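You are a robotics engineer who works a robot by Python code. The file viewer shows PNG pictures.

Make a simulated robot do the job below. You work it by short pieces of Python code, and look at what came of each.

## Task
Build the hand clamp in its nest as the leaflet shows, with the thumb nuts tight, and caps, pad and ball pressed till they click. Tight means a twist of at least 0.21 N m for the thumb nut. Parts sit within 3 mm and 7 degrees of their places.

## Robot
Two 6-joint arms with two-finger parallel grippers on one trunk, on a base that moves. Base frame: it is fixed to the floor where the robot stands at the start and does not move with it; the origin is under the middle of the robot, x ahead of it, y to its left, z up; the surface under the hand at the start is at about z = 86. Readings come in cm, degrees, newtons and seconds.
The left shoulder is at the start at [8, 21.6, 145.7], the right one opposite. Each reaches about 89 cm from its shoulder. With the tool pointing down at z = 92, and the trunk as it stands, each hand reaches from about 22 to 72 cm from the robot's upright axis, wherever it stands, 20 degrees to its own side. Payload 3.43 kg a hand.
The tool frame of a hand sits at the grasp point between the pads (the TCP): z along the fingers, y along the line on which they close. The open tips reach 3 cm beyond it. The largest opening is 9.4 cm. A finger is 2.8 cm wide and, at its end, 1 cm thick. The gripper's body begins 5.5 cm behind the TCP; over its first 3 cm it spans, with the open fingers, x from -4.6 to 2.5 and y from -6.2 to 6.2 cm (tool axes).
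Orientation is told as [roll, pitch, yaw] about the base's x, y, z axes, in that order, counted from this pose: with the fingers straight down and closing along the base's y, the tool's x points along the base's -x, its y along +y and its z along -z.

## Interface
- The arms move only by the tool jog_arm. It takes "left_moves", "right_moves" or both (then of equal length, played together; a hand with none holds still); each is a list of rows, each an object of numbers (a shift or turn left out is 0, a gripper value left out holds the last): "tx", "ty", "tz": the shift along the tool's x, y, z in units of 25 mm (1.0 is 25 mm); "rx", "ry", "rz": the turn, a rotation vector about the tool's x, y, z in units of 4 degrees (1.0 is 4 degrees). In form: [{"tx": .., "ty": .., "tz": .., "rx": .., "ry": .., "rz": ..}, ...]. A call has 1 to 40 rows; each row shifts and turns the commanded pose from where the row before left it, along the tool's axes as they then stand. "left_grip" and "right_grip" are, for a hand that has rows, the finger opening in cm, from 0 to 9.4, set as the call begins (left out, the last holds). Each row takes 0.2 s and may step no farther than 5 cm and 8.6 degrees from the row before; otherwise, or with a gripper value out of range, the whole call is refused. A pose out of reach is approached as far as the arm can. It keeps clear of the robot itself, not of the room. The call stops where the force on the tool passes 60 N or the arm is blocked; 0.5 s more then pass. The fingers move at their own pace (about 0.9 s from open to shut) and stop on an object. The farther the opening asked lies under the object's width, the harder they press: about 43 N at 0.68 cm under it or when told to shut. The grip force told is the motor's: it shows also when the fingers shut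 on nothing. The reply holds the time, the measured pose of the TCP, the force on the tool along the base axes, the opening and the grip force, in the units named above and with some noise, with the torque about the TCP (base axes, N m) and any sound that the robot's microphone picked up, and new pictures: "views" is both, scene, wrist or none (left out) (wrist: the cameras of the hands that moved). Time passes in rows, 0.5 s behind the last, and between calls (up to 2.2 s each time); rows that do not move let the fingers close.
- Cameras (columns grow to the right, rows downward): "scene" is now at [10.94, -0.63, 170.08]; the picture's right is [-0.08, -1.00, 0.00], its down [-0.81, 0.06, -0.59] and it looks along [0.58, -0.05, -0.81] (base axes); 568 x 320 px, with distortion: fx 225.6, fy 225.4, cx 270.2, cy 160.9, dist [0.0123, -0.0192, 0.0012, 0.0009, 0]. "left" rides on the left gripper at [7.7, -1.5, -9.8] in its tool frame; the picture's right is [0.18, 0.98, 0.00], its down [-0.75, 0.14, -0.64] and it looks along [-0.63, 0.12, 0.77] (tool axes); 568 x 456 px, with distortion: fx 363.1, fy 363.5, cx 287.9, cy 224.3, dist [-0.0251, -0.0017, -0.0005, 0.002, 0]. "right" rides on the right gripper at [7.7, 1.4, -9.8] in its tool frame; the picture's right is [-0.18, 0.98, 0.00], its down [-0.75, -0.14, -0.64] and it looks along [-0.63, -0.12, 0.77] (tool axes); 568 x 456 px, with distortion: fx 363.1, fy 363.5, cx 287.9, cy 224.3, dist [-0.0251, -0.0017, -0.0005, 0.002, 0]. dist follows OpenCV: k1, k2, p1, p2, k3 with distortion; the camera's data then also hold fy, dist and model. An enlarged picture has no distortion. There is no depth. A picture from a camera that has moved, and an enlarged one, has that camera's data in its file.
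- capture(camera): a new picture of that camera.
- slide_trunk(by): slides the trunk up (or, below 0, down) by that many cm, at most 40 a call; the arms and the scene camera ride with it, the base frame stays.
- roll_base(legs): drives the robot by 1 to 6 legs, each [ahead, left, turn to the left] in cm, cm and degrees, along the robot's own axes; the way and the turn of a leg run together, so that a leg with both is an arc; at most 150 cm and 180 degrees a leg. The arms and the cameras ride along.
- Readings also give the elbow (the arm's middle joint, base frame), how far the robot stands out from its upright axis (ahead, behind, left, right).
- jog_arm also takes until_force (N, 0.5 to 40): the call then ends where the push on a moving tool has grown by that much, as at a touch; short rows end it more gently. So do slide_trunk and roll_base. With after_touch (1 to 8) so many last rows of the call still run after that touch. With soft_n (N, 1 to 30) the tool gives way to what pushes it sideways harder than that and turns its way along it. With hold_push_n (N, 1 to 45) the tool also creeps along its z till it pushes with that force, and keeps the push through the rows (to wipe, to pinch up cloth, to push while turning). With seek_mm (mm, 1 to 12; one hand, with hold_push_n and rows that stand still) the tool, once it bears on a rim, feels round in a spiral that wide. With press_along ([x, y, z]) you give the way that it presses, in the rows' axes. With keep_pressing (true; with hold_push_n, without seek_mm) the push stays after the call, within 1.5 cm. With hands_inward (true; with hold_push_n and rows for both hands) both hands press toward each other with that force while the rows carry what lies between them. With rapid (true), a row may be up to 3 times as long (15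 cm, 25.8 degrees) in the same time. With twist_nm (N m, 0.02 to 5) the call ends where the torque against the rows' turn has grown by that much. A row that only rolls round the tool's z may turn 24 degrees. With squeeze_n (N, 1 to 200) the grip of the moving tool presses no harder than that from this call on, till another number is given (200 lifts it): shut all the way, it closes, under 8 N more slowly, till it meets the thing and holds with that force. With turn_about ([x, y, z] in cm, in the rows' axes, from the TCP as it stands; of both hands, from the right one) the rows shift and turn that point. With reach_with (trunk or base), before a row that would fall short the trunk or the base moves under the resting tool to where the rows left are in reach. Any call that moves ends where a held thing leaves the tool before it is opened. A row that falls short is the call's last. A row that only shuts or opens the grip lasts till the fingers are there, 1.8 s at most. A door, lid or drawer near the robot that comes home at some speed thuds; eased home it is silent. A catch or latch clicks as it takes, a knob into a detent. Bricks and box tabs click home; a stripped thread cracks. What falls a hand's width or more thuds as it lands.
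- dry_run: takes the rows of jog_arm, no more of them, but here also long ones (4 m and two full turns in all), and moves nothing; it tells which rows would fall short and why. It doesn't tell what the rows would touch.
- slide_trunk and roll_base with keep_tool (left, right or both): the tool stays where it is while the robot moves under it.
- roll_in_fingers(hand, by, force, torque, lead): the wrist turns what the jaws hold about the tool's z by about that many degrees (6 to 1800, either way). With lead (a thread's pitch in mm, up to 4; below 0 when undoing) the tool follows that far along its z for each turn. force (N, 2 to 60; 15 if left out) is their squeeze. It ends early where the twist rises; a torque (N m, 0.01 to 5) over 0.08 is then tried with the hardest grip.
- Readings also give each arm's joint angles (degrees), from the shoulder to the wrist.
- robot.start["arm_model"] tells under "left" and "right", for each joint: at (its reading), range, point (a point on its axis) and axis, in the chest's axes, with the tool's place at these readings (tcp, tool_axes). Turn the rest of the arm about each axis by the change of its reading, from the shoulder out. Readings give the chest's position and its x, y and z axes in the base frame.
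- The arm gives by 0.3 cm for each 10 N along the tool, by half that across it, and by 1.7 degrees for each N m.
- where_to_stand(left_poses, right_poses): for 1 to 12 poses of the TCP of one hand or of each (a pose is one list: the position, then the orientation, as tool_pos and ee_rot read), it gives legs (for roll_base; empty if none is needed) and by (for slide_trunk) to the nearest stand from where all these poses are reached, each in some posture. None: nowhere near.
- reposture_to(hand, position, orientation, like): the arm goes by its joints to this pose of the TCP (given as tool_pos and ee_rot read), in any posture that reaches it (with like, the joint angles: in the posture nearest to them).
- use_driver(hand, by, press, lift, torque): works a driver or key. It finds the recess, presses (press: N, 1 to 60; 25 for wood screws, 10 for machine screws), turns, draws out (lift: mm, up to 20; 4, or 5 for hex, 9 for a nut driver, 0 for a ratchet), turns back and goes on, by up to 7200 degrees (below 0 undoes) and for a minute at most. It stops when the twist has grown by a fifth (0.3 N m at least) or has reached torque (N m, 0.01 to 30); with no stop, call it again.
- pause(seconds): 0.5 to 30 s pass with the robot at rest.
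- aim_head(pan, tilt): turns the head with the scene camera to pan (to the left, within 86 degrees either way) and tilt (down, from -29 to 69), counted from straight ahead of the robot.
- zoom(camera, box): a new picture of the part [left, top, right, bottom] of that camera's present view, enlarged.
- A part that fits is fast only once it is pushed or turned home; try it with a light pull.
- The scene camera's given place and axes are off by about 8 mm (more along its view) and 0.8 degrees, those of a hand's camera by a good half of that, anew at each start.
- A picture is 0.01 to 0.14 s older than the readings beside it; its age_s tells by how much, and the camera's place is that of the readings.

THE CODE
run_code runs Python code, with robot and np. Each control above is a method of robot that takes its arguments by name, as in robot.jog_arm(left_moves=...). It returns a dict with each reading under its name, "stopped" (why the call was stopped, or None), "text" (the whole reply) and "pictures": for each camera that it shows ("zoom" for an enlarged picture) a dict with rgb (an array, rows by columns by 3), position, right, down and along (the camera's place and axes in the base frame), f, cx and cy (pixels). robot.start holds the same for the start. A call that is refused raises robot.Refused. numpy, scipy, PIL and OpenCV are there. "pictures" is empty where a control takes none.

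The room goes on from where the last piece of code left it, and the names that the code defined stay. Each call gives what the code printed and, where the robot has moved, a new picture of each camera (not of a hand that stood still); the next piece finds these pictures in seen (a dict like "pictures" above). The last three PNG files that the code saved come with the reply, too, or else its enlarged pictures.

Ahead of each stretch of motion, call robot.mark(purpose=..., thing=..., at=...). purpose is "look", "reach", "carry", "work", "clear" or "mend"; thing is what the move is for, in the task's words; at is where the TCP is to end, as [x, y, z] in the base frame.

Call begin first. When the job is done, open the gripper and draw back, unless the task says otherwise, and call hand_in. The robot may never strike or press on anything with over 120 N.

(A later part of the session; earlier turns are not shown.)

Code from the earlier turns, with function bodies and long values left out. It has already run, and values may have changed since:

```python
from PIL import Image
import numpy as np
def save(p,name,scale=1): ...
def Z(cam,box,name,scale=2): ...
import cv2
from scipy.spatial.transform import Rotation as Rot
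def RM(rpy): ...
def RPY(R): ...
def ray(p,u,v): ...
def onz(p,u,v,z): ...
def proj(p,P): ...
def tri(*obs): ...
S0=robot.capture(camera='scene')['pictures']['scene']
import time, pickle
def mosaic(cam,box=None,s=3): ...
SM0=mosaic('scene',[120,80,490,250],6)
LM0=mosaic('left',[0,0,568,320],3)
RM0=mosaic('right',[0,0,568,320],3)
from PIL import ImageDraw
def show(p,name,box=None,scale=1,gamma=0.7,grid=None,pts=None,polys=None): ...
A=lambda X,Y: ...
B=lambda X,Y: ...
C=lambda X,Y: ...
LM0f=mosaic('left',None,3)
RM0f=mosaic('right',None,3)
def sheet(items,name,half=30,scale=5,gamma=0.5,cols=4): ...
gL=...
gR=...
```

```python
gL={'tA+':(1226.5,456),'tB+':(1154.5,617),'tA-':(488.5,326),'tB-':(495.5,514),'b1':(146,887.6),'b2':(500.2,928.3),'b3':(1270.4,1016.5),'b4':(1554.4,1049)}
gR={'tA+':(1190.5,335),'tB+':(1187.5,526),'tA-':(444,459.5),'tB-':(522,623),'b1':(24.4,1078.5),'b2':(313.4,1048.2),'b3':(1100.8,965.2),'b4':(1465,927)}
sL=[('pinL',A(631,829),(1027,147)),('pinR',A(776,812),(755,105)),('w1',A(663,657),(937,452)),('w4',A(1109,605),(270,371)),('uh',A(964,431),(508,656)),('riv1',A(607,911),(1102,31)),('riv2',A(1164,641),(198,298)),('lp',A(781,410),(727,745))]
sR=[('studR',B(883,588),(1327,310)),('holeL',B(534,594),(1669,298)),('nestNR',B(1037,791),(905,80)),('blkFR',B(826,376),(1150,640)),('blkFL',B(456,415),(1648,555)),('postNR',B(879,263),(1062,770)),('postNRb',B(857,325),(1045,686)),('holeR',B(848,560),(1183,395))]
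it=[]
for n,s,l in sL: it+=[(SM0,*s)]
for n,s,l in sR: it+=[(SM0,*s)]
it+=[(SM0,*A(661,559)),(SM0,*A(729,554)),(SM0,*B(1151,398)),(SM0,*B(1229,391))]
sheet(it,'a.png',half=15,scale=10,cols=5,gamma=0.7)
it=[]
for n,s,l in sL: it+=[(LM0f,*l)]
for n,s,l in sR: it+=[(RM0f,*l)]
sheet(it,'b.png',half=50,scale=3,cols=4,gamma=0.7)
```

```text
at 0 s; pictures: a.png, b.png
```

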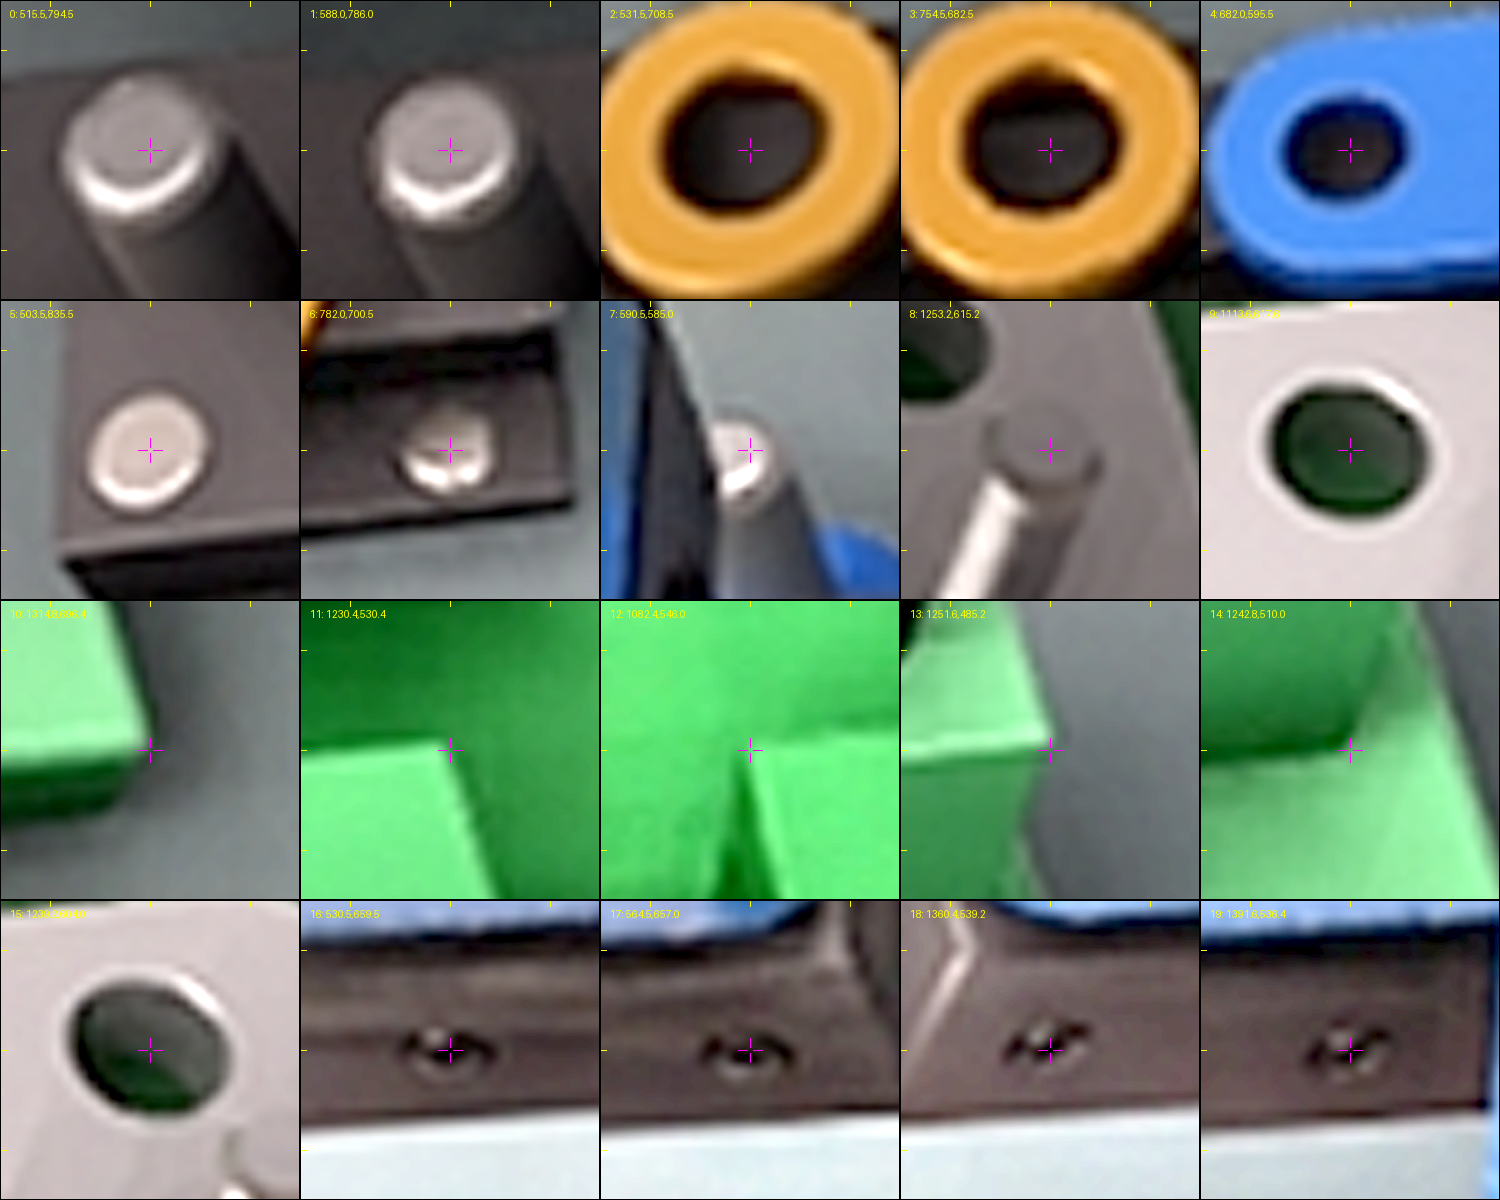

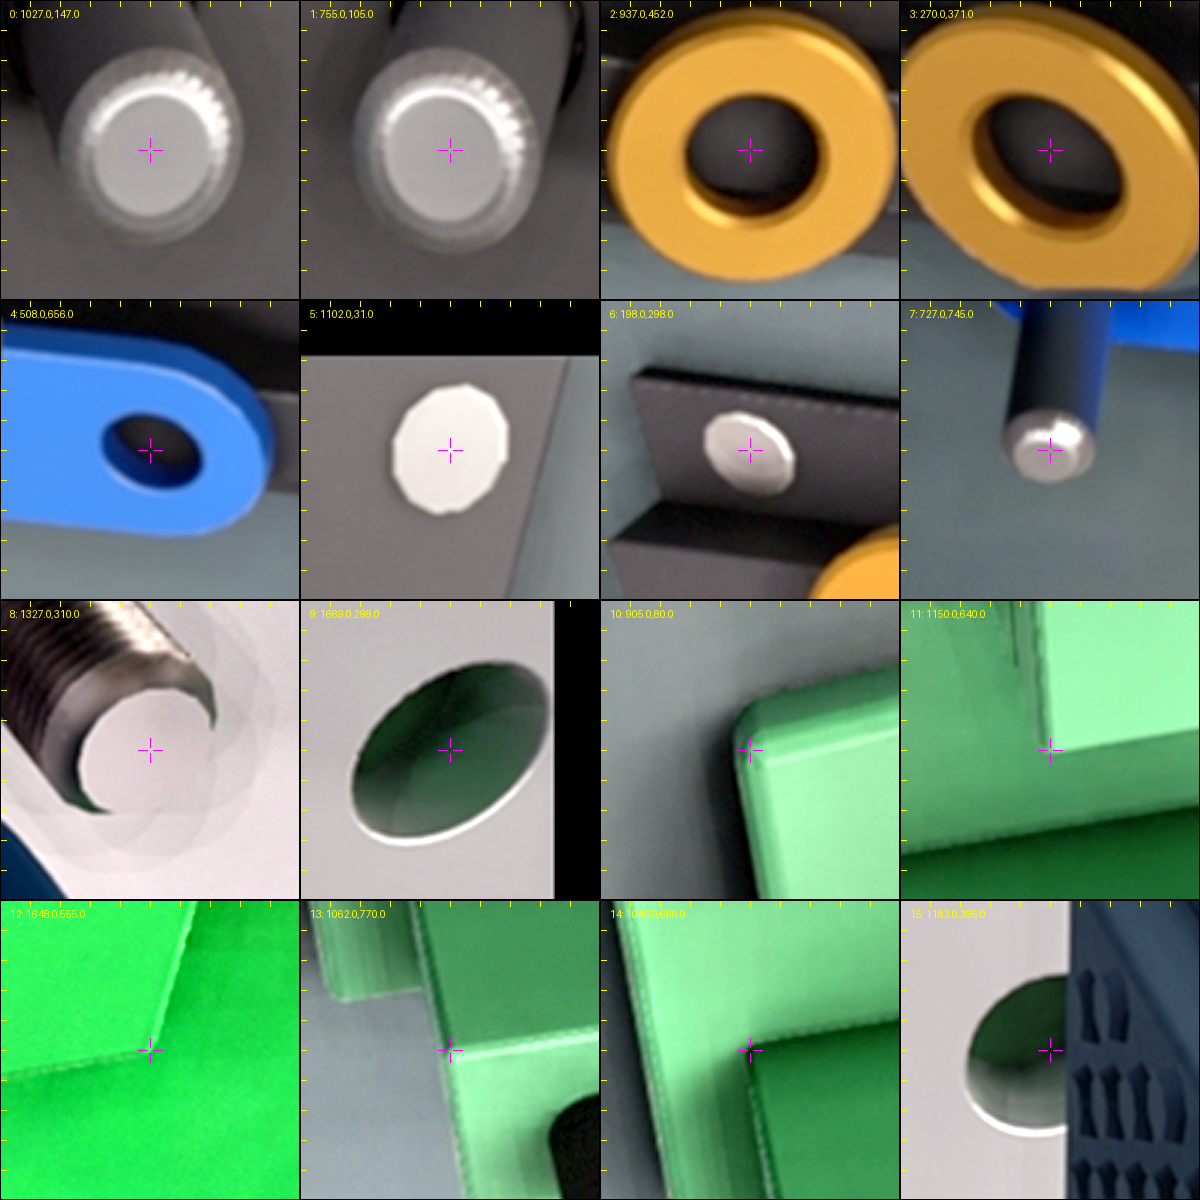

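```python
from scipy.optimize import least_squares
def camR(p):
    M=np.array([p['right'],p['down'],p['along']],float).T
    U,_,Vt=np.linalg.svd(M); return U@Vt
def orth(M):
    U,_,Vt=np.linalg.svd(M); return U@Vt
MOUNT={'left':(np.array([7.72,-1.45,-9.84]),orth(np.array([[0.184,0.983,0],[-0.754,0.140,-0.642],[-0.630,0.119,0.767]]).T)),
       'right':(np.array([7.72,1.45,-9.84]),orth(np.array([[-0.184,0.983,0],[-0.754,-0.140,-0.642],[-0.630,-0.119,0.767]]).T))}
def toolpose(p):
    t,Rm=MOUNT[p['cam']]; R=camR(p)@Rm.T
    return np.array(p['position'])-R@t,R
DELTA={c:np.zeros(6) for c in ['scene','left','right']}
def truecam(p,D=None):
    d=(D or DELTA)[p['cam']]; R=camR(p)
    return np.array(p['position'])+R@d[:3],R@Rot.from_rotvec(np.radians(d[3:])).as_matrix()
def cal(p):
    q=dict(p); o,R=truecam(p); q['position']=o; q['right'],q['down'],q['along']=R.T; return q
def pj(p,X,D=None):
    o,R=truecam(p,D); c=(np.asarray(X,float)-o)@R
    return np.stack([p['cx']+p['f']*c[...,0]/c[...,2],p['cy']+p['f']*c[...,1]/c[...,2]],-1)
OBS=[]   # (view,name,u,v,sigma_px)
GOBS=[]  # (view,handview,name,u,v,sigma)
sS={'pinL':(514.3,793),'pinR':(587.3,784.5),'w1':(531,707.6),'w4':(753.8,681.6),'uh':(681.5,595.5),'riv1':(503.2,835.2),'riv2':(781.8,700.3),'lp':(589,584.5),
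 'studR':(1252.4,614.3),'holeL':(1113.4,617.7),'nestNR':(1314.3,696.4),'blkFR':(1229.8,529.5),'blkFL':(1081.8,545.7),'postNR':(1251.6,484.3),'postNRb':(1242.3,509.5)}
sLh={'pinL':(1027.5,148),'pinR':(753.3,106.3),'w1':(938,455),'w4':(268.5,375),'uh':(508.6,656.6),'riv1':(1102,31),'riv2':(197.5,299.5),'lp':(725.7,748)}
sRh={'studR':(1325.7,312.5),'holeL':(1669,299),'nestNR':(908,84),'blkFR':(1150,640.7),'blkFL':(1648.5,554.5),'postNR':(1062,771),'postNRb':(1043.7,685.3)}
for n,uv in sS.items(): OBS.append((SM0,n,*uv,0.5))
for n,uv in sLh.items(): OBS.append((LM0f,n,*uv,1.0))
for n,uv in sRh.items(): OBS.append((RM0f,n,*uv,1.0))
for n,uv in gL.items(): GOBS.append((LM0f,LM0f,n,*uv,1.5 if n[0]=='t' else 0.7,9.39))
for n,uv in gR.items(): GOBS.append((RM0f,RM0f,n,*uv,1.5 if n[0]=='t' else 0.7,9.39))
GOBS+=[(SM0,LM0f,'b2',530.1,659.8,1,0),(SM0,LM0f,'b1',564.2,657.5,1,0),(SM0,RM0f,'b4',1360.1,538.7,1,0),(SM0,RM0f,'b3',1391.4,536.3,1,0)]
G=np.array([1.2,3.0,2.5,-6.5,1.7,3.4,0.0]) # tip half width, tip z, bolt x, bolt z, y inner, y outer, pad offset
def gpt(n,G,w):
    if n[0]=='t': return np.array([G[0] if n[1]=='A' else -G[0],(w/2+G[6])*(1 if n[2]=='+' else -1),G[1]])
    return np.array([G[2],{'b1':-G[5],'b2':-G[4],'b3':G[4],'b4':G[5]}[n],G[3]])
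PTS={}
CONS=[]  # functions of PTS -> residual (already weighted)
def BA(verbose=True):
    global G,DELTA
    names=sorted({o[1] for o in OBS})
    for n in names:
        if n not in PTS:
            ob=[o for o in OBS if o[1]==n]; hb=[o for o in ob if o[0]['cam']!='scene'] or ob
            PTS[n]=onz(cal(hb[0][0]),hb[0][2],hb[0][3],88)
    cs=['scene','left','right']
    views={}
    for o in OBS+GOBS: views[id(o[0])]=o[0]
    for o in GOBS: views[id(o[1])]=o[1]
    vid=list(views); 
    base={i:(np.array(v['position']),camR(v)) for i,v in views.items()}
    tp={i:toolpose(v) for i,v in views.items() if v['cam']!='scene'}
    x0=np.concatenate([DELTA[c] for c in cs]+[G]+[PTS[n] for n in names]+[np.zeros(6*len(vid))])
    def unpack(x):
        return {c:x[6*i:6*i+6] for i,c in enumerate(cs)},x[18:25],{n:x[25+3*i:28+3*i] for i,n in enumerate(names)},x[25+3*len(names):].reshape(-1,6)
    def res(x,det=False):
        D,g,P,E=unpack(x); r=[]
        dR={c:Rot.from_rotvec(np.radians(D[c][3:])).as_matrix() for c in cs}
        ER=Rot.from_rotvec(np.radians(E[:,3:])).as_matrix()
        tc={};tc0={}
        for k,i in enumerate(vid):
            o,R=base[i];c=views[i]['cam']; tc0[i]=(o+R@D[c][:3],R@dR[c]); tc[i]=(tc0[i][0]+E[k,:3],ER[k]@tc0[i][1])
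        def pr(v,X,T):
            o,R=T[id(v)]; c=(X-o)@R; return np.array([v['cx']+v['f']*c[0]/c[2],v['cy']+v['f']*c[1]/c[2]])
        for v,n,u,w,s in OBS: r+=list((pr(v,P[n],tc)-[u,w])/s)
        for v,hv,n,u,w,s,wd in GOBS:
            t,R=tp[id(hv)]; r+=list((pr(v,t+R@gpt(n,g,wd),tc0 if v is hv else tc)-[u,w])/s)
        if det: return np.array(r).reshape(-1,2)
        r+=list(D['scene']/[.8,.8,1.2,.8,.8,.8])+list(D['left']/[.45,.45,.6,.45,.45,.45])+list(D['right']/[.45,.45,.6,.45,.45,.45])
        r+=[(g[1]-3)/0.1,(g[2]-2.5)/0.3,g[6]/0.03]
        r+=list((E/ESIG).ravel())
        for c in CONS: r+=list(np.atleast_1d(c(P)))
        r+=[(P[n][2]-88)/20 for n in names]
        return np.array(r)
    s=least_squares(res,x0,method='lm' if len(res(x0))>len(x0) else 'trf')
    D,g,P,E=unpack(s.x); DELTA={c:D[c].copy() for c in cs}; G=g.copy(); PTS.update({n:P[n].copy() for n in names})
    cov=np.linalg.pinv(s.jac.T@s.jac); sd=np.sqrt(np.diag(cov)); SD=unpack(sd)
    if verbose:
        print('cost',2*s.cost,'n',len(s.fun)-len(x0))
        for c in cs: print(c,DELTA[c],'+-',SD[0][c])
        print('G',G,SD[1])
        for n in names: print(n,P[n],'+-',SD[2][n])
        d=res(s.x,True)
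        for o,e in zip(OBS+GOBS,d):
            if np.abs(e).max()>2: print('  big',o[0]['cam'],o[0].get('tag'),o[1] if isinstance(o[1],str) else o[2],e)
        print('view errs',np.abs(E).max(0))
ESIG=np.array([.02,.02,.02,.03,.03,.03])
CONS=[lambda P:[(P['pinL'][2]-P['pinR'][2])/.03,(P['w1'][2]-P['w4'][2])/.03,(P['blkFR'][2]-P['blkFL'][2])/.03,(P['riv2'][2]-86.3)/.5],
      lambda P:(P['postNR'][:2]-P['postNRb'][:2])/.03]
BA()
```

```text
cost 25.278852697784057 n 72
scene [ 0.115  0.996 -0.637 -0.762 -0.305  0.233] +- [0.175 0.36  0.123 0.249 0.114 0.059]
left [ 0.272  0.328  0.317  0.113 -0.496 -0.1  ] +- [0.017 0.084 0.106 0.239 0.075 0.045]
right [ 0.452  0.204  0.522  0.165  0.36  -0.28 ] +- [0.02  0.084 0.106 0.24  0.082 0.046]
G [ 1.345  2.988  2.307 -6.248  2.168  3.95   0.028] [0.011 0.095 0.053 0.11  0.013 0.024 0.026]
blkFL [ 59.887 -16.773  89.783] +- [0.08  0.038 0.143]
blkFR [ 60.385 -27.435  89.776] +- [0.084 0.035 0.145]
holeL [ 53.937 -18.005  89.857] +- [0.07  0.035 0.136]
lp [59.697 17.633 89.611] +- [0.129 0.04  0.188]
nestNR [ 48.622 -31.204  86.634] +- [0.072 0.033 0.167]
pinL [44.206 21.14  90.822] +- [0.062 0.04  0.172]
pinR [44.394 16.694 90.82 ] +- [0.062 0.028 0.17 ]
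postNR [ 63.944 -29.735  90.082] +- [0.111 0.039 0.166]
postNRb [ 63.951 -29.746  86.762] +- [0.112 0.04  0.181]
riv1 [42.813 22.47  87.654] +- [0.067 0.05  0.204]
riv2 [51.527  4.792 86.162] +- [0.078 0.038 0.147]
studR [ 50.897 -25.857  94.551] +- [0.059 0.03  0.135]
uh [59.701 11.575 87.253] +- [0.11  0.037 0.176]
w1 [51.763 21.53  87.246] +- [0.081 0.042 0.154]
w4 [52.506  6.577 87.246] +- [0.08  0.037 0.151]
view errs [0.001 0.006 0.004 0.008 0.004 0.008]
at 0 s; pictures: none, as the robot has not moved
```

```python
S=cal(SM0); L=cal(LM0f); Rc=cal(RM0f)
S0['cam']='scene'; S0c=cal(S0)
for n,uv in [('table near left',(314,612)),('near right',(1204,505)),('far right',(1010,230)),('far left',(390,282)),('leaflet L',(447,356)),('leaflet R',(664,358))]:
    print(n,onz(S0c,uv[0]/2.5,uv[1]/2.5,86))
for n,s,z in [('cover',C(208,168),86.6),('c h1',C(144,150),86.6),('c h2',C(261,140),86.6),('c h3',C(135,193),86.6),('c h4',C(290,180),86.6),('arm big',C(612,162),87.2),('arm small',C(625,106),87.2),('arm end',C(398,126),87.2),('arm stud',C(425,176),86.6),('cap',C(470,415),87.5),('cap2',C(741,552),87.5),('spacer',C(610,394),88),('spacer2',C(955,282),88),('h big',C(1311,608),87.2),('h small',C(1289,668),87.2),('h rod',C(1190,600),86.6),('h rod2',C(1100,603),86.6),('ball',A(262,200),88),
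  ('holeL',B(534,594),89.85),('holeR',B(848,560),89.85),('studLb',B(600,701),89.85),('studRb',B(846,673),89.85),('studLt',B(623,617),94.55),('studRt',B(883,588),94.55),
  ('nest NL',B(235,882),86.63),('nest FL',B(139,329),86.63),('postL pin1',B(269,464),90.08),('postL pin2',B(288,562),90.08),('postR pin1',B(752,240),90.08),('postR pin2',B(831,232),90.08),
  ('w3',A(993,631),87.25),('uh2',A(1089,418),87.25),('pad',B(1205,655),88)]:
    print(n,onz(S,*s,z))
print('nut',onz(L,1098,802,87.2),'w2',onz(L,690,429,87.25),'lp2',onz(L,899,764,89.6),'pad',onz(Rc,665,318,88))
show(SM0,'a.png',[0,0,1100,1020],1.3,grid=100)
show(SM0,'b.png',[1100,0,2220,1020],1.3,grid=100)
```

```text
table near left [36.128 50.431 86.   ]
near right [ 41.665 -87.811  86.   ]
far right [110.88  -85.286  86.   ]
far left [105.594  54.083  86.   ]
leaflet L [83.467 38.579 86.   ]
leaflet R [79.402 -3.353 86.   ]
cover [100.113 -18.75   86.6  ]
c h1 [101.877 -15.365  86.6  ]
c h2 [102.128 -22.029  86.6  ]
c h3 [ 98.472 -14.466  86.6  ]
c h4 [ 98.764 -23.152  86.6  ]
arm big [ 98.019 -40.969  87.2  ]
arm small [102.486 -42.806  87.2  ]
arm end [101.944 -29.714  87.2  ]
arm stud [ 98.438 -30.666  86.6  ]
cap [ 80.119 -29.282  87.5  ]
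cap2 [ 70.44  -40.452  87.5  ]
spacer [ 80.48  -36.407  88.   ]
spacer2 [ 86.647 -56.24   88.   ]
h big [ 65.145 -66.394  87.2  ]
h small [ 61.899 -63.927  87.2  ]
h rod [ 66.482 -61.354  86.6  ]
h rod2 [ 66.667 -57.033  86.6  ]
ball [71.425 37.694 88.   ]
holeL [ 53.979 -18.024  89.85 ]
holeR [ 54.323 -26.717  89.85 ]
studLb [ 50.621 -19.219  89.85 ]
studRb [ 50.91  -25.895  89.85 ]
studLt [ 50.539 -19.141  94.55 ]
studRt [ 50.826 -25.894  94.55 ]
nest NL [47.708 -9.295 86.63 ]
nest FL [65.642 -8.554 86.63 ]
postL pin1 [ 58.537 -11.358  90.08 ]
postL pin2 [ 55.387 -11.485  90.08 ]
postR pin1 [ 64.95  -26.243  90.08 ]
postR pin2 [ 65.04  -28.582  90.08 ]
w3 [51.777 10.45  87.25 ]
uh2 [59.872  7.117 87.25 ]
pad [ 51.601 -36.363  88.   ]
nut [62.235 28.806 87.2  ] w2 [52.132 15.828 87.25 ] lp2 [59.456 22.119 89.6  ] pad [ 51.685 -36.677  88.   ]
at 0 s; pictures: a.png, b.png
```

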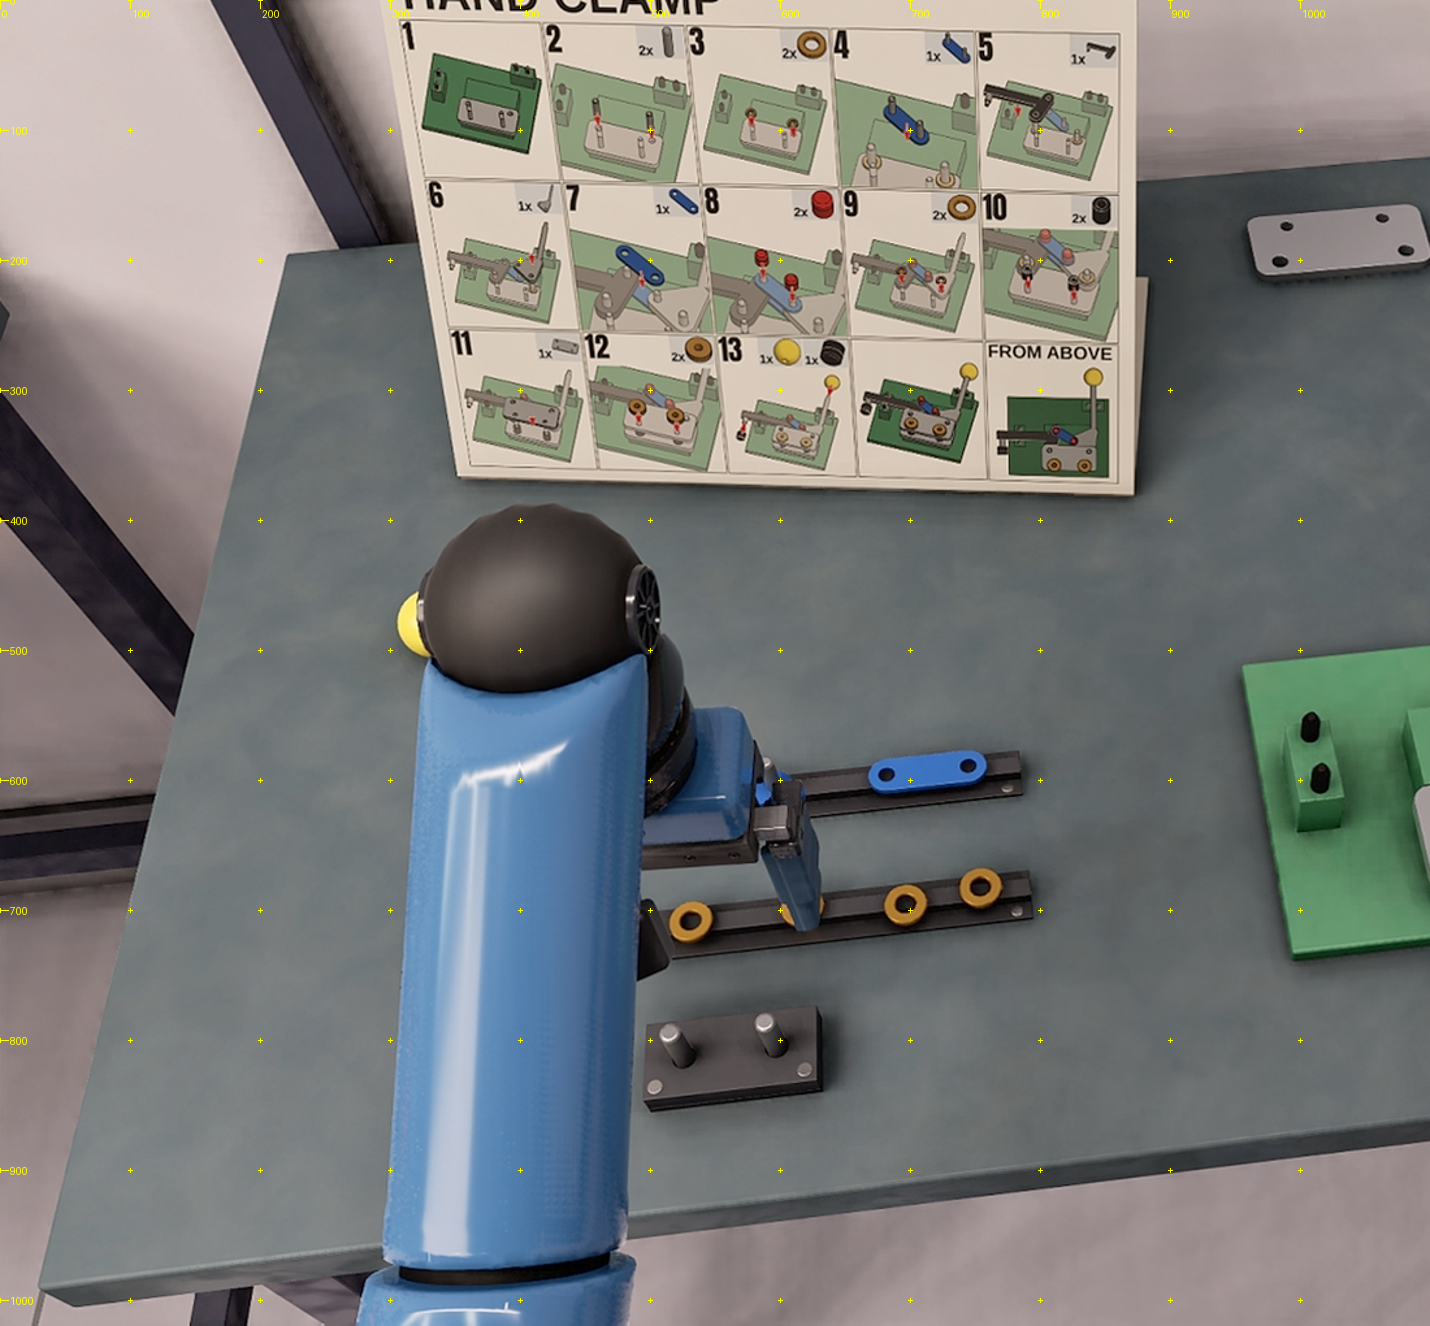

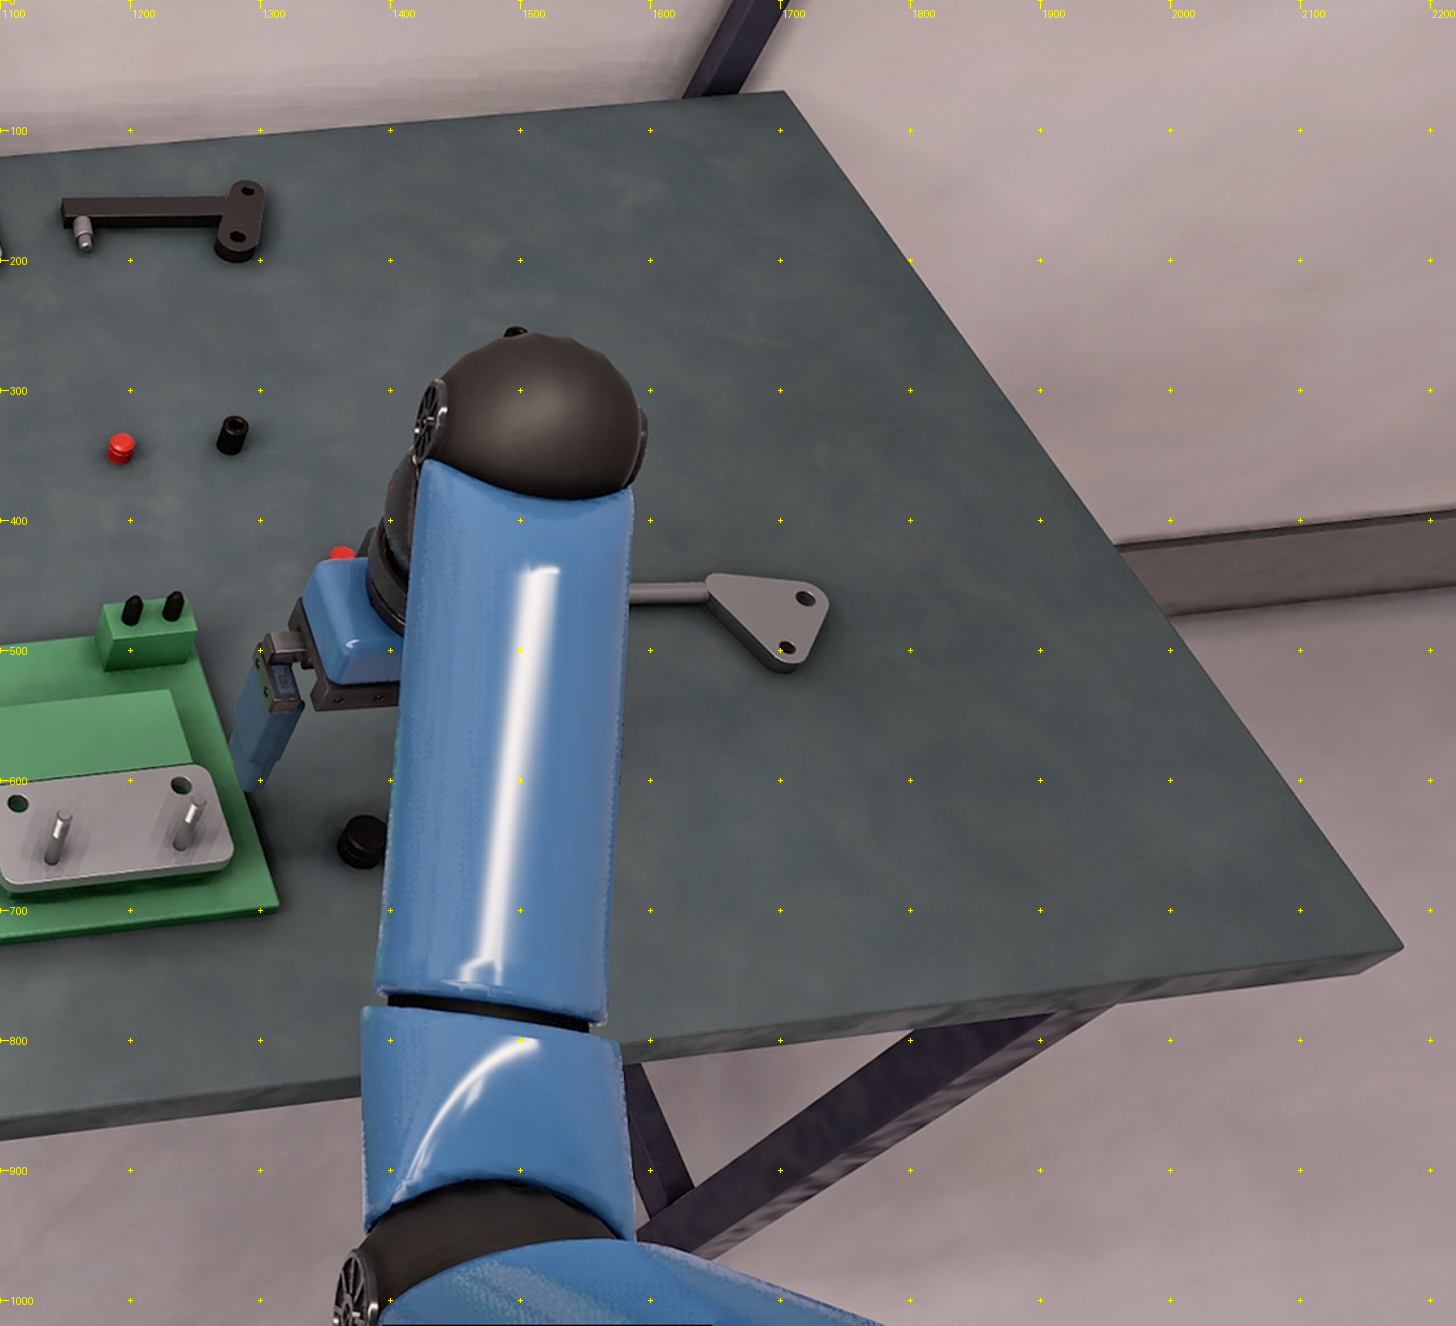

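```python
SB=mosaic('scene',[100,190,500,320],4)
show(SB,'a.png',None,1,0.7,grid=100)
for poses in ([[100.1,-18.75,89.2,0,0,90]],[[101.5,-36,89.2,0,0,90]],[[101.5,-36,89.2,0,0,-90]],[[101.5,-36,89.2,0,0,90],[54,-18,95,0,0,90]]):
    print(robot.where_to_stand(right_poses=poses)['text'])
print(robot.where_to_stand(left_poses=[[44.2,21.1,92,0,0,0],[54.3,-26.7,96,0,0,0]])['text'])
```

```text
legs: [[22.5, -22.5, 0.0], [0.0, 0.0, 60.0]]
by: -20.0
legs: [[22.5, -30.0, 0.0], [0.0, 0.0, 60.0]]
by: -20.0
legs: [[22.5, -30.0, 0.0], [0.0, 0.0, 60.0]]
by: -20.0
legs: None
by: None
legs: [[15.0, -15.0, 0.0]]
by: 0.0
at 0 s; pictures: scene, a.png
```

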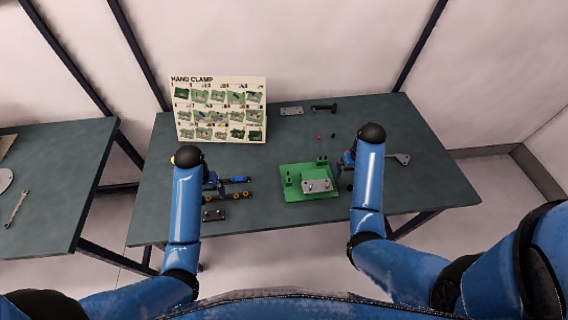

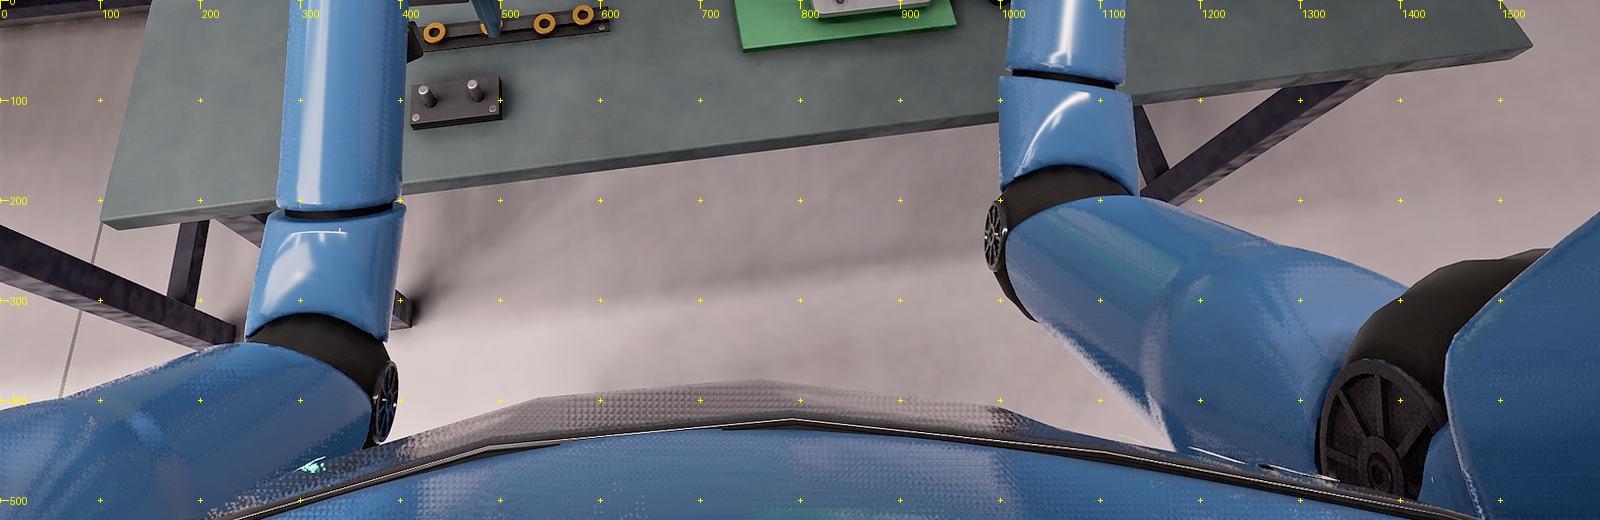

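```python
AM=robot.start['arm_model']; JI=[0,1,3,4,5,6]
def FK(h,q,full=False):
    m=AM[h]; T=np.eye(4); pts=[]
    for j in JI:
        a=np.array(m['axis'][j]);a/=np.linalg.norm(a); p=np.array(m['point'][j])
        pts.append(T[:3,:3]@p+T[:3,3])
        R=Rot.from_rotvec(a*np.radians(q[j]-m['at'][j])).as_matrix(); X=np.eye(4);X[:3,:3]=R;X[:3,3]=p-R@p; T=T@X
    P=T[:3,:3]@np.array(m['tcp'])+T[:3,3]; R=T[:3,:3]@orth(np.array(m['tool_axes']).T)
    return (P,R,np.array(pts)) if full else (P,R)
def Rz(a): return Rot.from_euler('z',a,degrees=True).as_matrix()
def IK(h,P,R,stand=(0,0,0,145.57),q0=None):
    """stand: x,y,heading,chest z"""
    Rb=Rz(stand[2]); Pc=Rb.T@(np.array(P,float)-[stand[0],stand[1],stand[3]]); Rc_=Rb.T@R
    m=AM[h]; q=np.array(m['at'] if q0 is None else q0,float)
    def f(x):
        qq=q.copy(); qq[JI]=x; p,r=FK(h,qq); return np.r_[p-Pc,Rot.from_matrix(r@Rc_.T).as_rotvec()*20]
    x0=q[JI].copy()
    if q0 is None:
        s=np.array(m['point'][0]); w=Pc-20.5*Rc_[:,2]; az=np.degrees(np.arctan2(w[1]-s[1],w[0]-s[0])); x0[0]=az if h=='left' else -az
        yaw=RPY(Rc_)[2]; j7=(yaw-az+180)%360-180; x0[5]=j7 if h=='left' else -j7
    s=least_squares(f,x0); q[JI]=s.x
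    rg=np.array(m['range']); marg=np.minimum(q-rg[:,0],rg[:,1]-q)[JI]
    return q,np.linalg.norm(s.fun),marg.min()
for cz in [150.5,145.57,140,135,130,125,120]:
    out=[]
    for z in [89.2,94,100]:
        ok=[r for r in np.arange(20,72,1.) if (lambda t:t[1]<0.02 and t[2]>1)(IK('right',[8+r,-21.56,z],RM([0,0,0]),(0,0,0,cz)))]
        out.append((z,min(ok),max(ok)) if ok else None)
    print(cz,out)
```

```text
150.5 [(89.2, np.float64(20.0), np.float64(54.0)), (94, np.float64(20.0), np.float64(58.0)), (100, np.float64(20.0), np.float64(61.0))]
145.57 [(89.2, np.float64(20.0), np.float64(58.0)), (94, np.float64(20.0), np.float64(60.0)), (100, np.float64(42.0), np.float64(63.0))]
140 [(89.2, np.float64(20.0), np.float64(61.0)), (94, np.float64(20.0), np.float64(63.0)), (100, np.float64(53.0), np.float64(65.0))]
135 [(89.2, np.float64(42.0), np.float64(63.0)), (94, np.float64(52.0), np.float64(65.0)), (100, np.float64(58.0), np.float64(66.0))]
130 [(89.2, np.float64(52.0), np.float64(65.0)), (94, np.float64(57.0), np.float64(66.0)), (100, np.float64(62.0), np.float64(67.0))]
125 [(89.2, np.float64(58.0), np.float64(66.0)), (94, np.float64(61.0), np.float64(67.0)), (100, np.float64(65.0), np.float64(68.0))]
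120 [(89.2, np.float64(62.0), np.float64(67.0)), (94, np.float64(64.0), np.float64(68.0)), (100, np.float64(66.0), np.float64(68.0))]
at 0 s; pictures: none, as the robot has not moved
```

```python
for x in [85,90,95,100,105,110,115,125]:
    print(x,robot.where_to_stand(right_poses=[[x,-30,89.2,0,0,0]])['text'].replace('\n',' '),'|',robot.where_to_stand(left_poses=[[x,-18,89.2,0,0,0]])['text'].replace('\n',' '))
for x in [75,80,85,90,95,100]:
    print(x,robot.where_to_stand(right_poses=[[x,-30,89.2,0,0,0]],left_poses=[[x,13,89.2,0,0,0]])['text'].replace('\n',' '))
```

```text
85 legs: [[22.5, -7.5, 0.0], [0.0, 0.0, 15.0]] by: -10.0 | legs: [[22.5, -15.0, 0.0], [0.0, 0.0, -30.0]] by: -10.0
90 legs: [[22.5, -15.0, 0.0], [0.0, 0.0, 30.0]] by: -10.0 | legs: [[22.5, -7.5, 0.0], [0.0, 0.0, -60.0]] by: -10.0
95 legs: [[22.5, 0.0, 0.0], [0.0, 0.0, 30.0]] by: -20.0 | legs: [[22.5, -15.0, 0.0], [0.0, 0.0, -60.0]] by: -10.0
100 legs: [[22.5, -15.0, 0.0], [0.0, 0.0, 60.0]] by: -20.0 | legs: [[22.5, -7.5, 0.0], [0.0, 0.0, -60.0]] by: -20.0
105 legs: [[22.5, -22.5, 0.0], [0.0, 0.0, 60.0]] by: -20.0 | legs: [[22.5, -15.0, 0.0], [0.0, 0.0, -60.0]] by: -20.0
110 legs: None by: None | legs: None by: None
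115 legs: None by: None | legs: None by: None
125 legs: None by: None | legs: None by: None
75 legs: [[22.5, 0.0, 0.0]] by: -10.0
80 legs: [[22.5, -7.5, 0.0]] by: -10.0
85 legs: [[22.5, -22.5, 0.0]] by: -20.0
90 legs: [[22.5, -7.5, 0.0]] by: -20.0
95 legs: None by: None
100 legs: None by: None
at 0 s; pictures: scene
```

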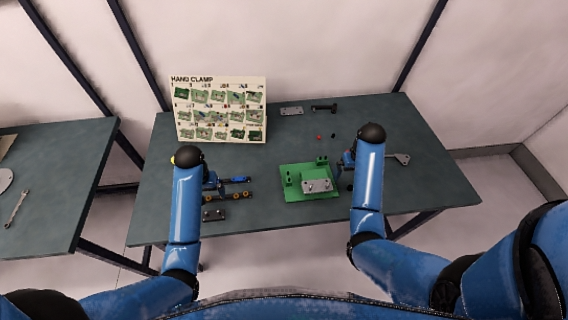

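```python
CUR={h:(np.array(robot.start[h+'_tool_pos']),RM(robot.start[h+'_ee_rot'])) for h in ['left','right']}
def mkrow(P0,Ra,P1,Rb):
    t=Ra.T@(P1-P0)/2.5; r=np.degrees(Rot.from_matrix(Ra.T@Rb).as_rotvec())/4
    return dict(tx=float(t[0]),ty=float(t[1]),tz=float(t[2]),rx=float(r[0]),ry=float(r[1]),rz=float(r[2]))
def torows(start,poses):
    rows=[];P,R=start
    for P1,R1 in poses:
        P1=np.array(P1,float); rows.append(mkrow(P,R,P1,R1)); P,R=P1,R1
    return rows
def equiv(P,R,stand,now=(0.03,0.1,0,145.57)):
    Rb=Rz(now[2])@Rz(stand[2]).T
    return Rb@(np.array(P,float)-[stand[0],stand[1],stand[3]])+[now[0],now[1],now[3]],Rb@R
def test(h,P,rpy,stand):
    R=RM(rpy); q,e,m=IK(h,P,R,stand)
    Pe,Re=equiv(P,R,stand)
    mid=((CUR[h][0]+Pe)/2,(Rot.from_matrix(CUR[h][1])*Rot.from_rotvec(0.5*Rot.from_matrix(CUR[h][1].T@Re).as_rotvec())).as_matrix())
    r=robot.dry_run(**{h+'_moves':torows(CUR[h],[mid,(Pe,Re)])})
    print(h,P,rpy,np.round(q[JI]),round(e,2),round(m),'|',r['text'][:230].replace('\n',' '))
for st in [(22,-20,20,149),(22,-22,30,149)]:
    print(st)
    test('left',[54.3,-26.7,95],[0,0,2],st)
    test('left',[50.9,-25.9,98],[0,0,2],st)
    test('left',[44.4,16.7,92],[0,0,2],st)
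    test('right',[50.9,-25.9,95],[0,0,2],st)
    test('right',[52,-22.4,96],[0,0,92],st)
    test('right',[52,-22.4,96],[0,0,-88],st)
    test('right',[57,-15,94],[0,0,92],st)
```

```text
(22, -20, 20, 149)
left [54.3, -26.7, 95] [0, 0, 2] [-63.  13.  85.   0. -98.  45.] 0.0 17 | left hand would fall short: row 2 (row 2: the arm would meet the robot's body; short by 4.9 cm and 2.0 degrees; no clear posture reaches the last pose from here; it does with the base -10.0 cm ahead and 0.0 to the left; it does wi
left [50.9, -25.9, 98] [0, 0, 2] [ -65.    9.   96.    0. -105.   47.] 0.0 10 | left hand would fall short: row 2 (row 2: the arm would meet the robot's body; short by 6.3 cm and 3.0 degrees; no clear posture reaches the last pose from here; it does with the base -10.0 cm ahead and 0.0 to the left; it does wi
left [44.4, 16.7, 92] [0, 0, 2] [ 12. -15. 111.  -0. -96. -30.] 0.0 19 | every row is in reach
right [50.9, -25.9, 95] [0, 0, 2] [-20. -28. 125.   0. -97.  38.] 0.0 18 | every row is in reach
right [52, -22.4, 96] [0, 0, 92] [ -25.  -23.  123.    0. -101.  -47.] 0.0 14 | every row is in reach
right [52, -22.4, 96] [0, 0, -88] [ -25.  -23.  123.    0. -101.  133.] 0.0 14 | every row is in reach
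right [57, -15, 94] [0, 0, 92] [ -28.   -9.  109.    0. -100.  -44.] 0.0 15 | every row is in reach
(22, -22, 30, 149)
left [54.3, -26.7, 95] [0, 0, 2] [-67.  16.  82.   0. -97.  39.] 0.0 18 | left hand would fall short: row 2 (row 2: the arm would meet the robot's body; short by 9.0 cm and 6.0 degrees; no clear posture reaches the last pose from here; it does with the base -10.0 cm ahead and 0.0 to the left; it does wi
left [50.9, -25.9, 98] [0, 0, 2] [ -69.   11.   94.    0. -104.   41.] 0.0 11 | left hand would fall short: row 2 (row 2: the arm would meet the robot's body; short by 9.5 cm and 6.0 degrees; no clear posture reaches the last pose from here; it does with the base -7.1 cm ahead and -7.1 to the left; it does wi
left [44.4, 16.7, 92] [0, 0, 2] [  1.  -8. 104.  -0. -96. -29.] 0.0 19 | every row is in reach
right [50.9, -25.9, 95] [0, 0, 2] [-14. -33. 127.  -0. -95.  42.] 0.0 20 | every row is in reach
right [52, -22.4, 96] [0, 0, 92] [-19. -27. 126.   0. -99. -43.] 0.0 16 | every row is in reach
right [52, -22.4, 96] [0, 0, -88] [-19. -27. 126.   0. -99. 137.] 0.0 16 | every row is in reach
right [57, -15, 94] [0, 0, 92] [ -21.  -12.  112.    0. -100.  -41.] 0.0 15 | every row is in reach
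at 0 s; pictures: scene
```

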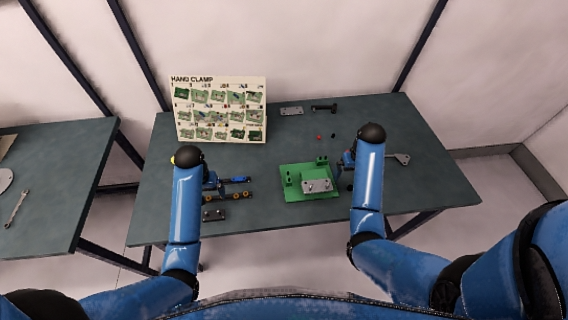

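```python
def okpose(h,P,rpy,stand):
    Pe,Re=equiv(P,RM(rpy),stand)
    mid=((CUR[h][0]+Pe)/2+[3,0,0],(Rot.from_matrix(CUR[h][1])*Rot.from_rotvec(0.5*Rot.from_matrix(CUR[h][1].T@Re).as_rotvec())).as_matrix())
    r=robot.dry_run(**{h+'_moves':torows(CUR[h],[mid,(Pe,Re)])})
    return 'every row is in reach' in r['text']
t=time.time()
for z in [93,100]:
  for r in [30,36,42,48]:
    lo,hi=20,75
    for i in range(5):
        a=(lo+hi)/2
        P=[8+r*np.cos(np.radians(a)),21.6-r*np.sin(np.radians(a)),z]
        if okpose('left',P,[0,0,0],(0,0,0,150)): lo=a
        else: hi=a
    print(z,r,lo)
print(time.time()-t)
```

```text
93 30 61.25
93 36 59.53125
93 42 56.09375
93 48 56.09375
100 30 59.53125
100 36 57.8125
100 42 56.09375
100 48 56.09375
4.73176383972168
at 0 s; pictures: scene
```

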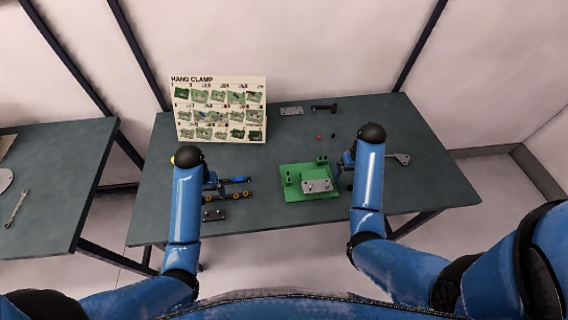

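```python
LOG=[]
def brief(r,hs=('left','right')):
    s=f"t={r.get('time_s')} stopped={r.get('stopped')}"
    for h in hs:
        if h+'_tool_pos' in r: s+=f"\n {h}: pos {r[h+'_tool_pos']} rot {r[h+'_ee_rot']} F {r[h+'_contact_force']} T {r[h+'_torque']} w {r[h+'_width']} gf {r[h+'_gripper_force']} q {r[h+'_joint angles']}"
    known=('time_s','left_','right_','trunk travel','robot x','stands out','chest','head pan')
    ex=[l for l in r['text'].split('\n') if not l.startswith(known)]
    s+=f"\n base {r.get('robot x, y, heading')} chest {r.get('chest position')}"
    if ex: s+='\n '+' | '.join(ex)
    print(s)
LAST={}
def campose(h):
    p=robot.capture(camera=h)['pictures'][h]; p['cam']=h; return toolpose(p),p
def upd(r,hs=('left','right')):
    LAST.update(r)
    for h in hs:
        (P,R),p=campose(h); CUR[h]=(P,R)
        if h+'_tool_pos' in r: LOG.append((h,np.array(r[h+'_tool_pos']),np.array(r[h+'_ee_rot']),np.array(p['position']),camR(p)))
robot.mark(purpose='reach',thing='pin',at=[47.3,18.9,100])
r=robot.slide_trunk(by=4.5,keep_tool='both'); brief(r); upd(r)
r=robot.roll_base(legs=[[21,-21,0]],keep_tool='left'); brief(r); upd(r)
print(r['text'])
for h,P,e,pc,Rc_ in LOG: print(h,RM(e).T@(pc-P),RPY(Rc_@MOUNT[h][1].T)-e)
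```

```text
t=1.3 stopped=None
 left: pos [47.28, 18.84, 99.96] rot [0.0, -0.1, -0.1] F [-0.6, -0.3, 0.5] T [0.0, 0.01, 0.0] w 9.39 gf 0.0 q [-4.0, 6.9, 0.0, 100.8, 0.0, -107.6, 3.9]
 right: pos [51.27, -33.02, 99.91] rot [0.1, 0.1, 0.0] F [-0.4, 0.1, 0.5] T [0.02, 0.0, -0.01] w 9.39 gf 0.0 q [14.7, 15.3, 0.0, 89.4, 0.0, -104.8, -14.7]
 base [-0.29, -0.12, 0.0] chest [-0.01, 0.03, 149.83]
t=6.8 stopped=None
 left: pos [47.5, 19.03, 100.06] rot [0.0, -0.2, -0.1] F [0.9, 0.2, 0.0] T [-0.01, -0.01, 0.01] w 9.39 gf 0.1 q [34.5, -13.7, 0.0, 122.4, 0.0, -108.6, -34.6]
 right: pos [69.09, -50.43, 99.91] rot [0.1, 0.0, 0.0] F [0.1, -0.5, -0.2] T [-0.01, 0.01, 0.01] w 9.39 gf 0.0 q [14.7, 15.3, 0.0, 89.5, 0.0, -104.8, -14.7]
 base [17.6, -17.64, 0.0] chest [17.93, -17.46, 149.91]
 cut short: leg 1
time_s: 6.8
left_tool_pos: [47.5, 19.03, 100.06]
left_ee_rot: [0.0, -0.2, -0.1]
left_contact_force: [0.9, 0.2, 0.0]
left_torque: [-0.01, -0.01, 0.01]
left_width: 9.39
left_gripper_force: 0.1
left_joint angles: [34.5, -13.7, 0.0, 122.4, 0.0, -108.6, -34.6]
left_elbow: [21.56, 1.17, 113.97]
right_tool_pos: [69.09, -50.43, 99.91]
right_ee_rot: [0.1, 0.0, 0.0]
right_contact_force: [0.1, -0.5, -0.2]
right_torque: [-0.01, 0.01, 0.01]
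right_width: 9.39
right_gripper_force: 0.0
right_joint angles: [14.7, 15.3, 0.0, 89.5, 0.0, -104.8, -14.7]
right_elbow: [38.64, -42.44, 116.12]
trunk travel left (down, up): [-83.1, 0.9]
robot x, y, heading: [17.6, -17.64, 0.0]
stands out: [56.0, 39.1, 42.7, 39.2]
chest position: [17.93, -17.46, 149.91]
chest axes: [[1.0, -0.0008, -0.0004], [0.0008, 1.0, 0.0001], [0.0004, -0.0001, 1.0]]
head pan, tilt: [-4.5, 54.1]
cut short: leg 1
left [ 7.71  -1.413 -9.883] [0.022 0.068 0.001]
right [ 7.917  1.447 -9.864] [-0.101 -0.096 -0.009]
left [ 7.593 -1.523 -9.827] [0.008 0.036 0.031]
right [ 7.92   1.377 -9.778] [-0.177  0.079 -0.099]
at 7 s; pictures: scene, right
```

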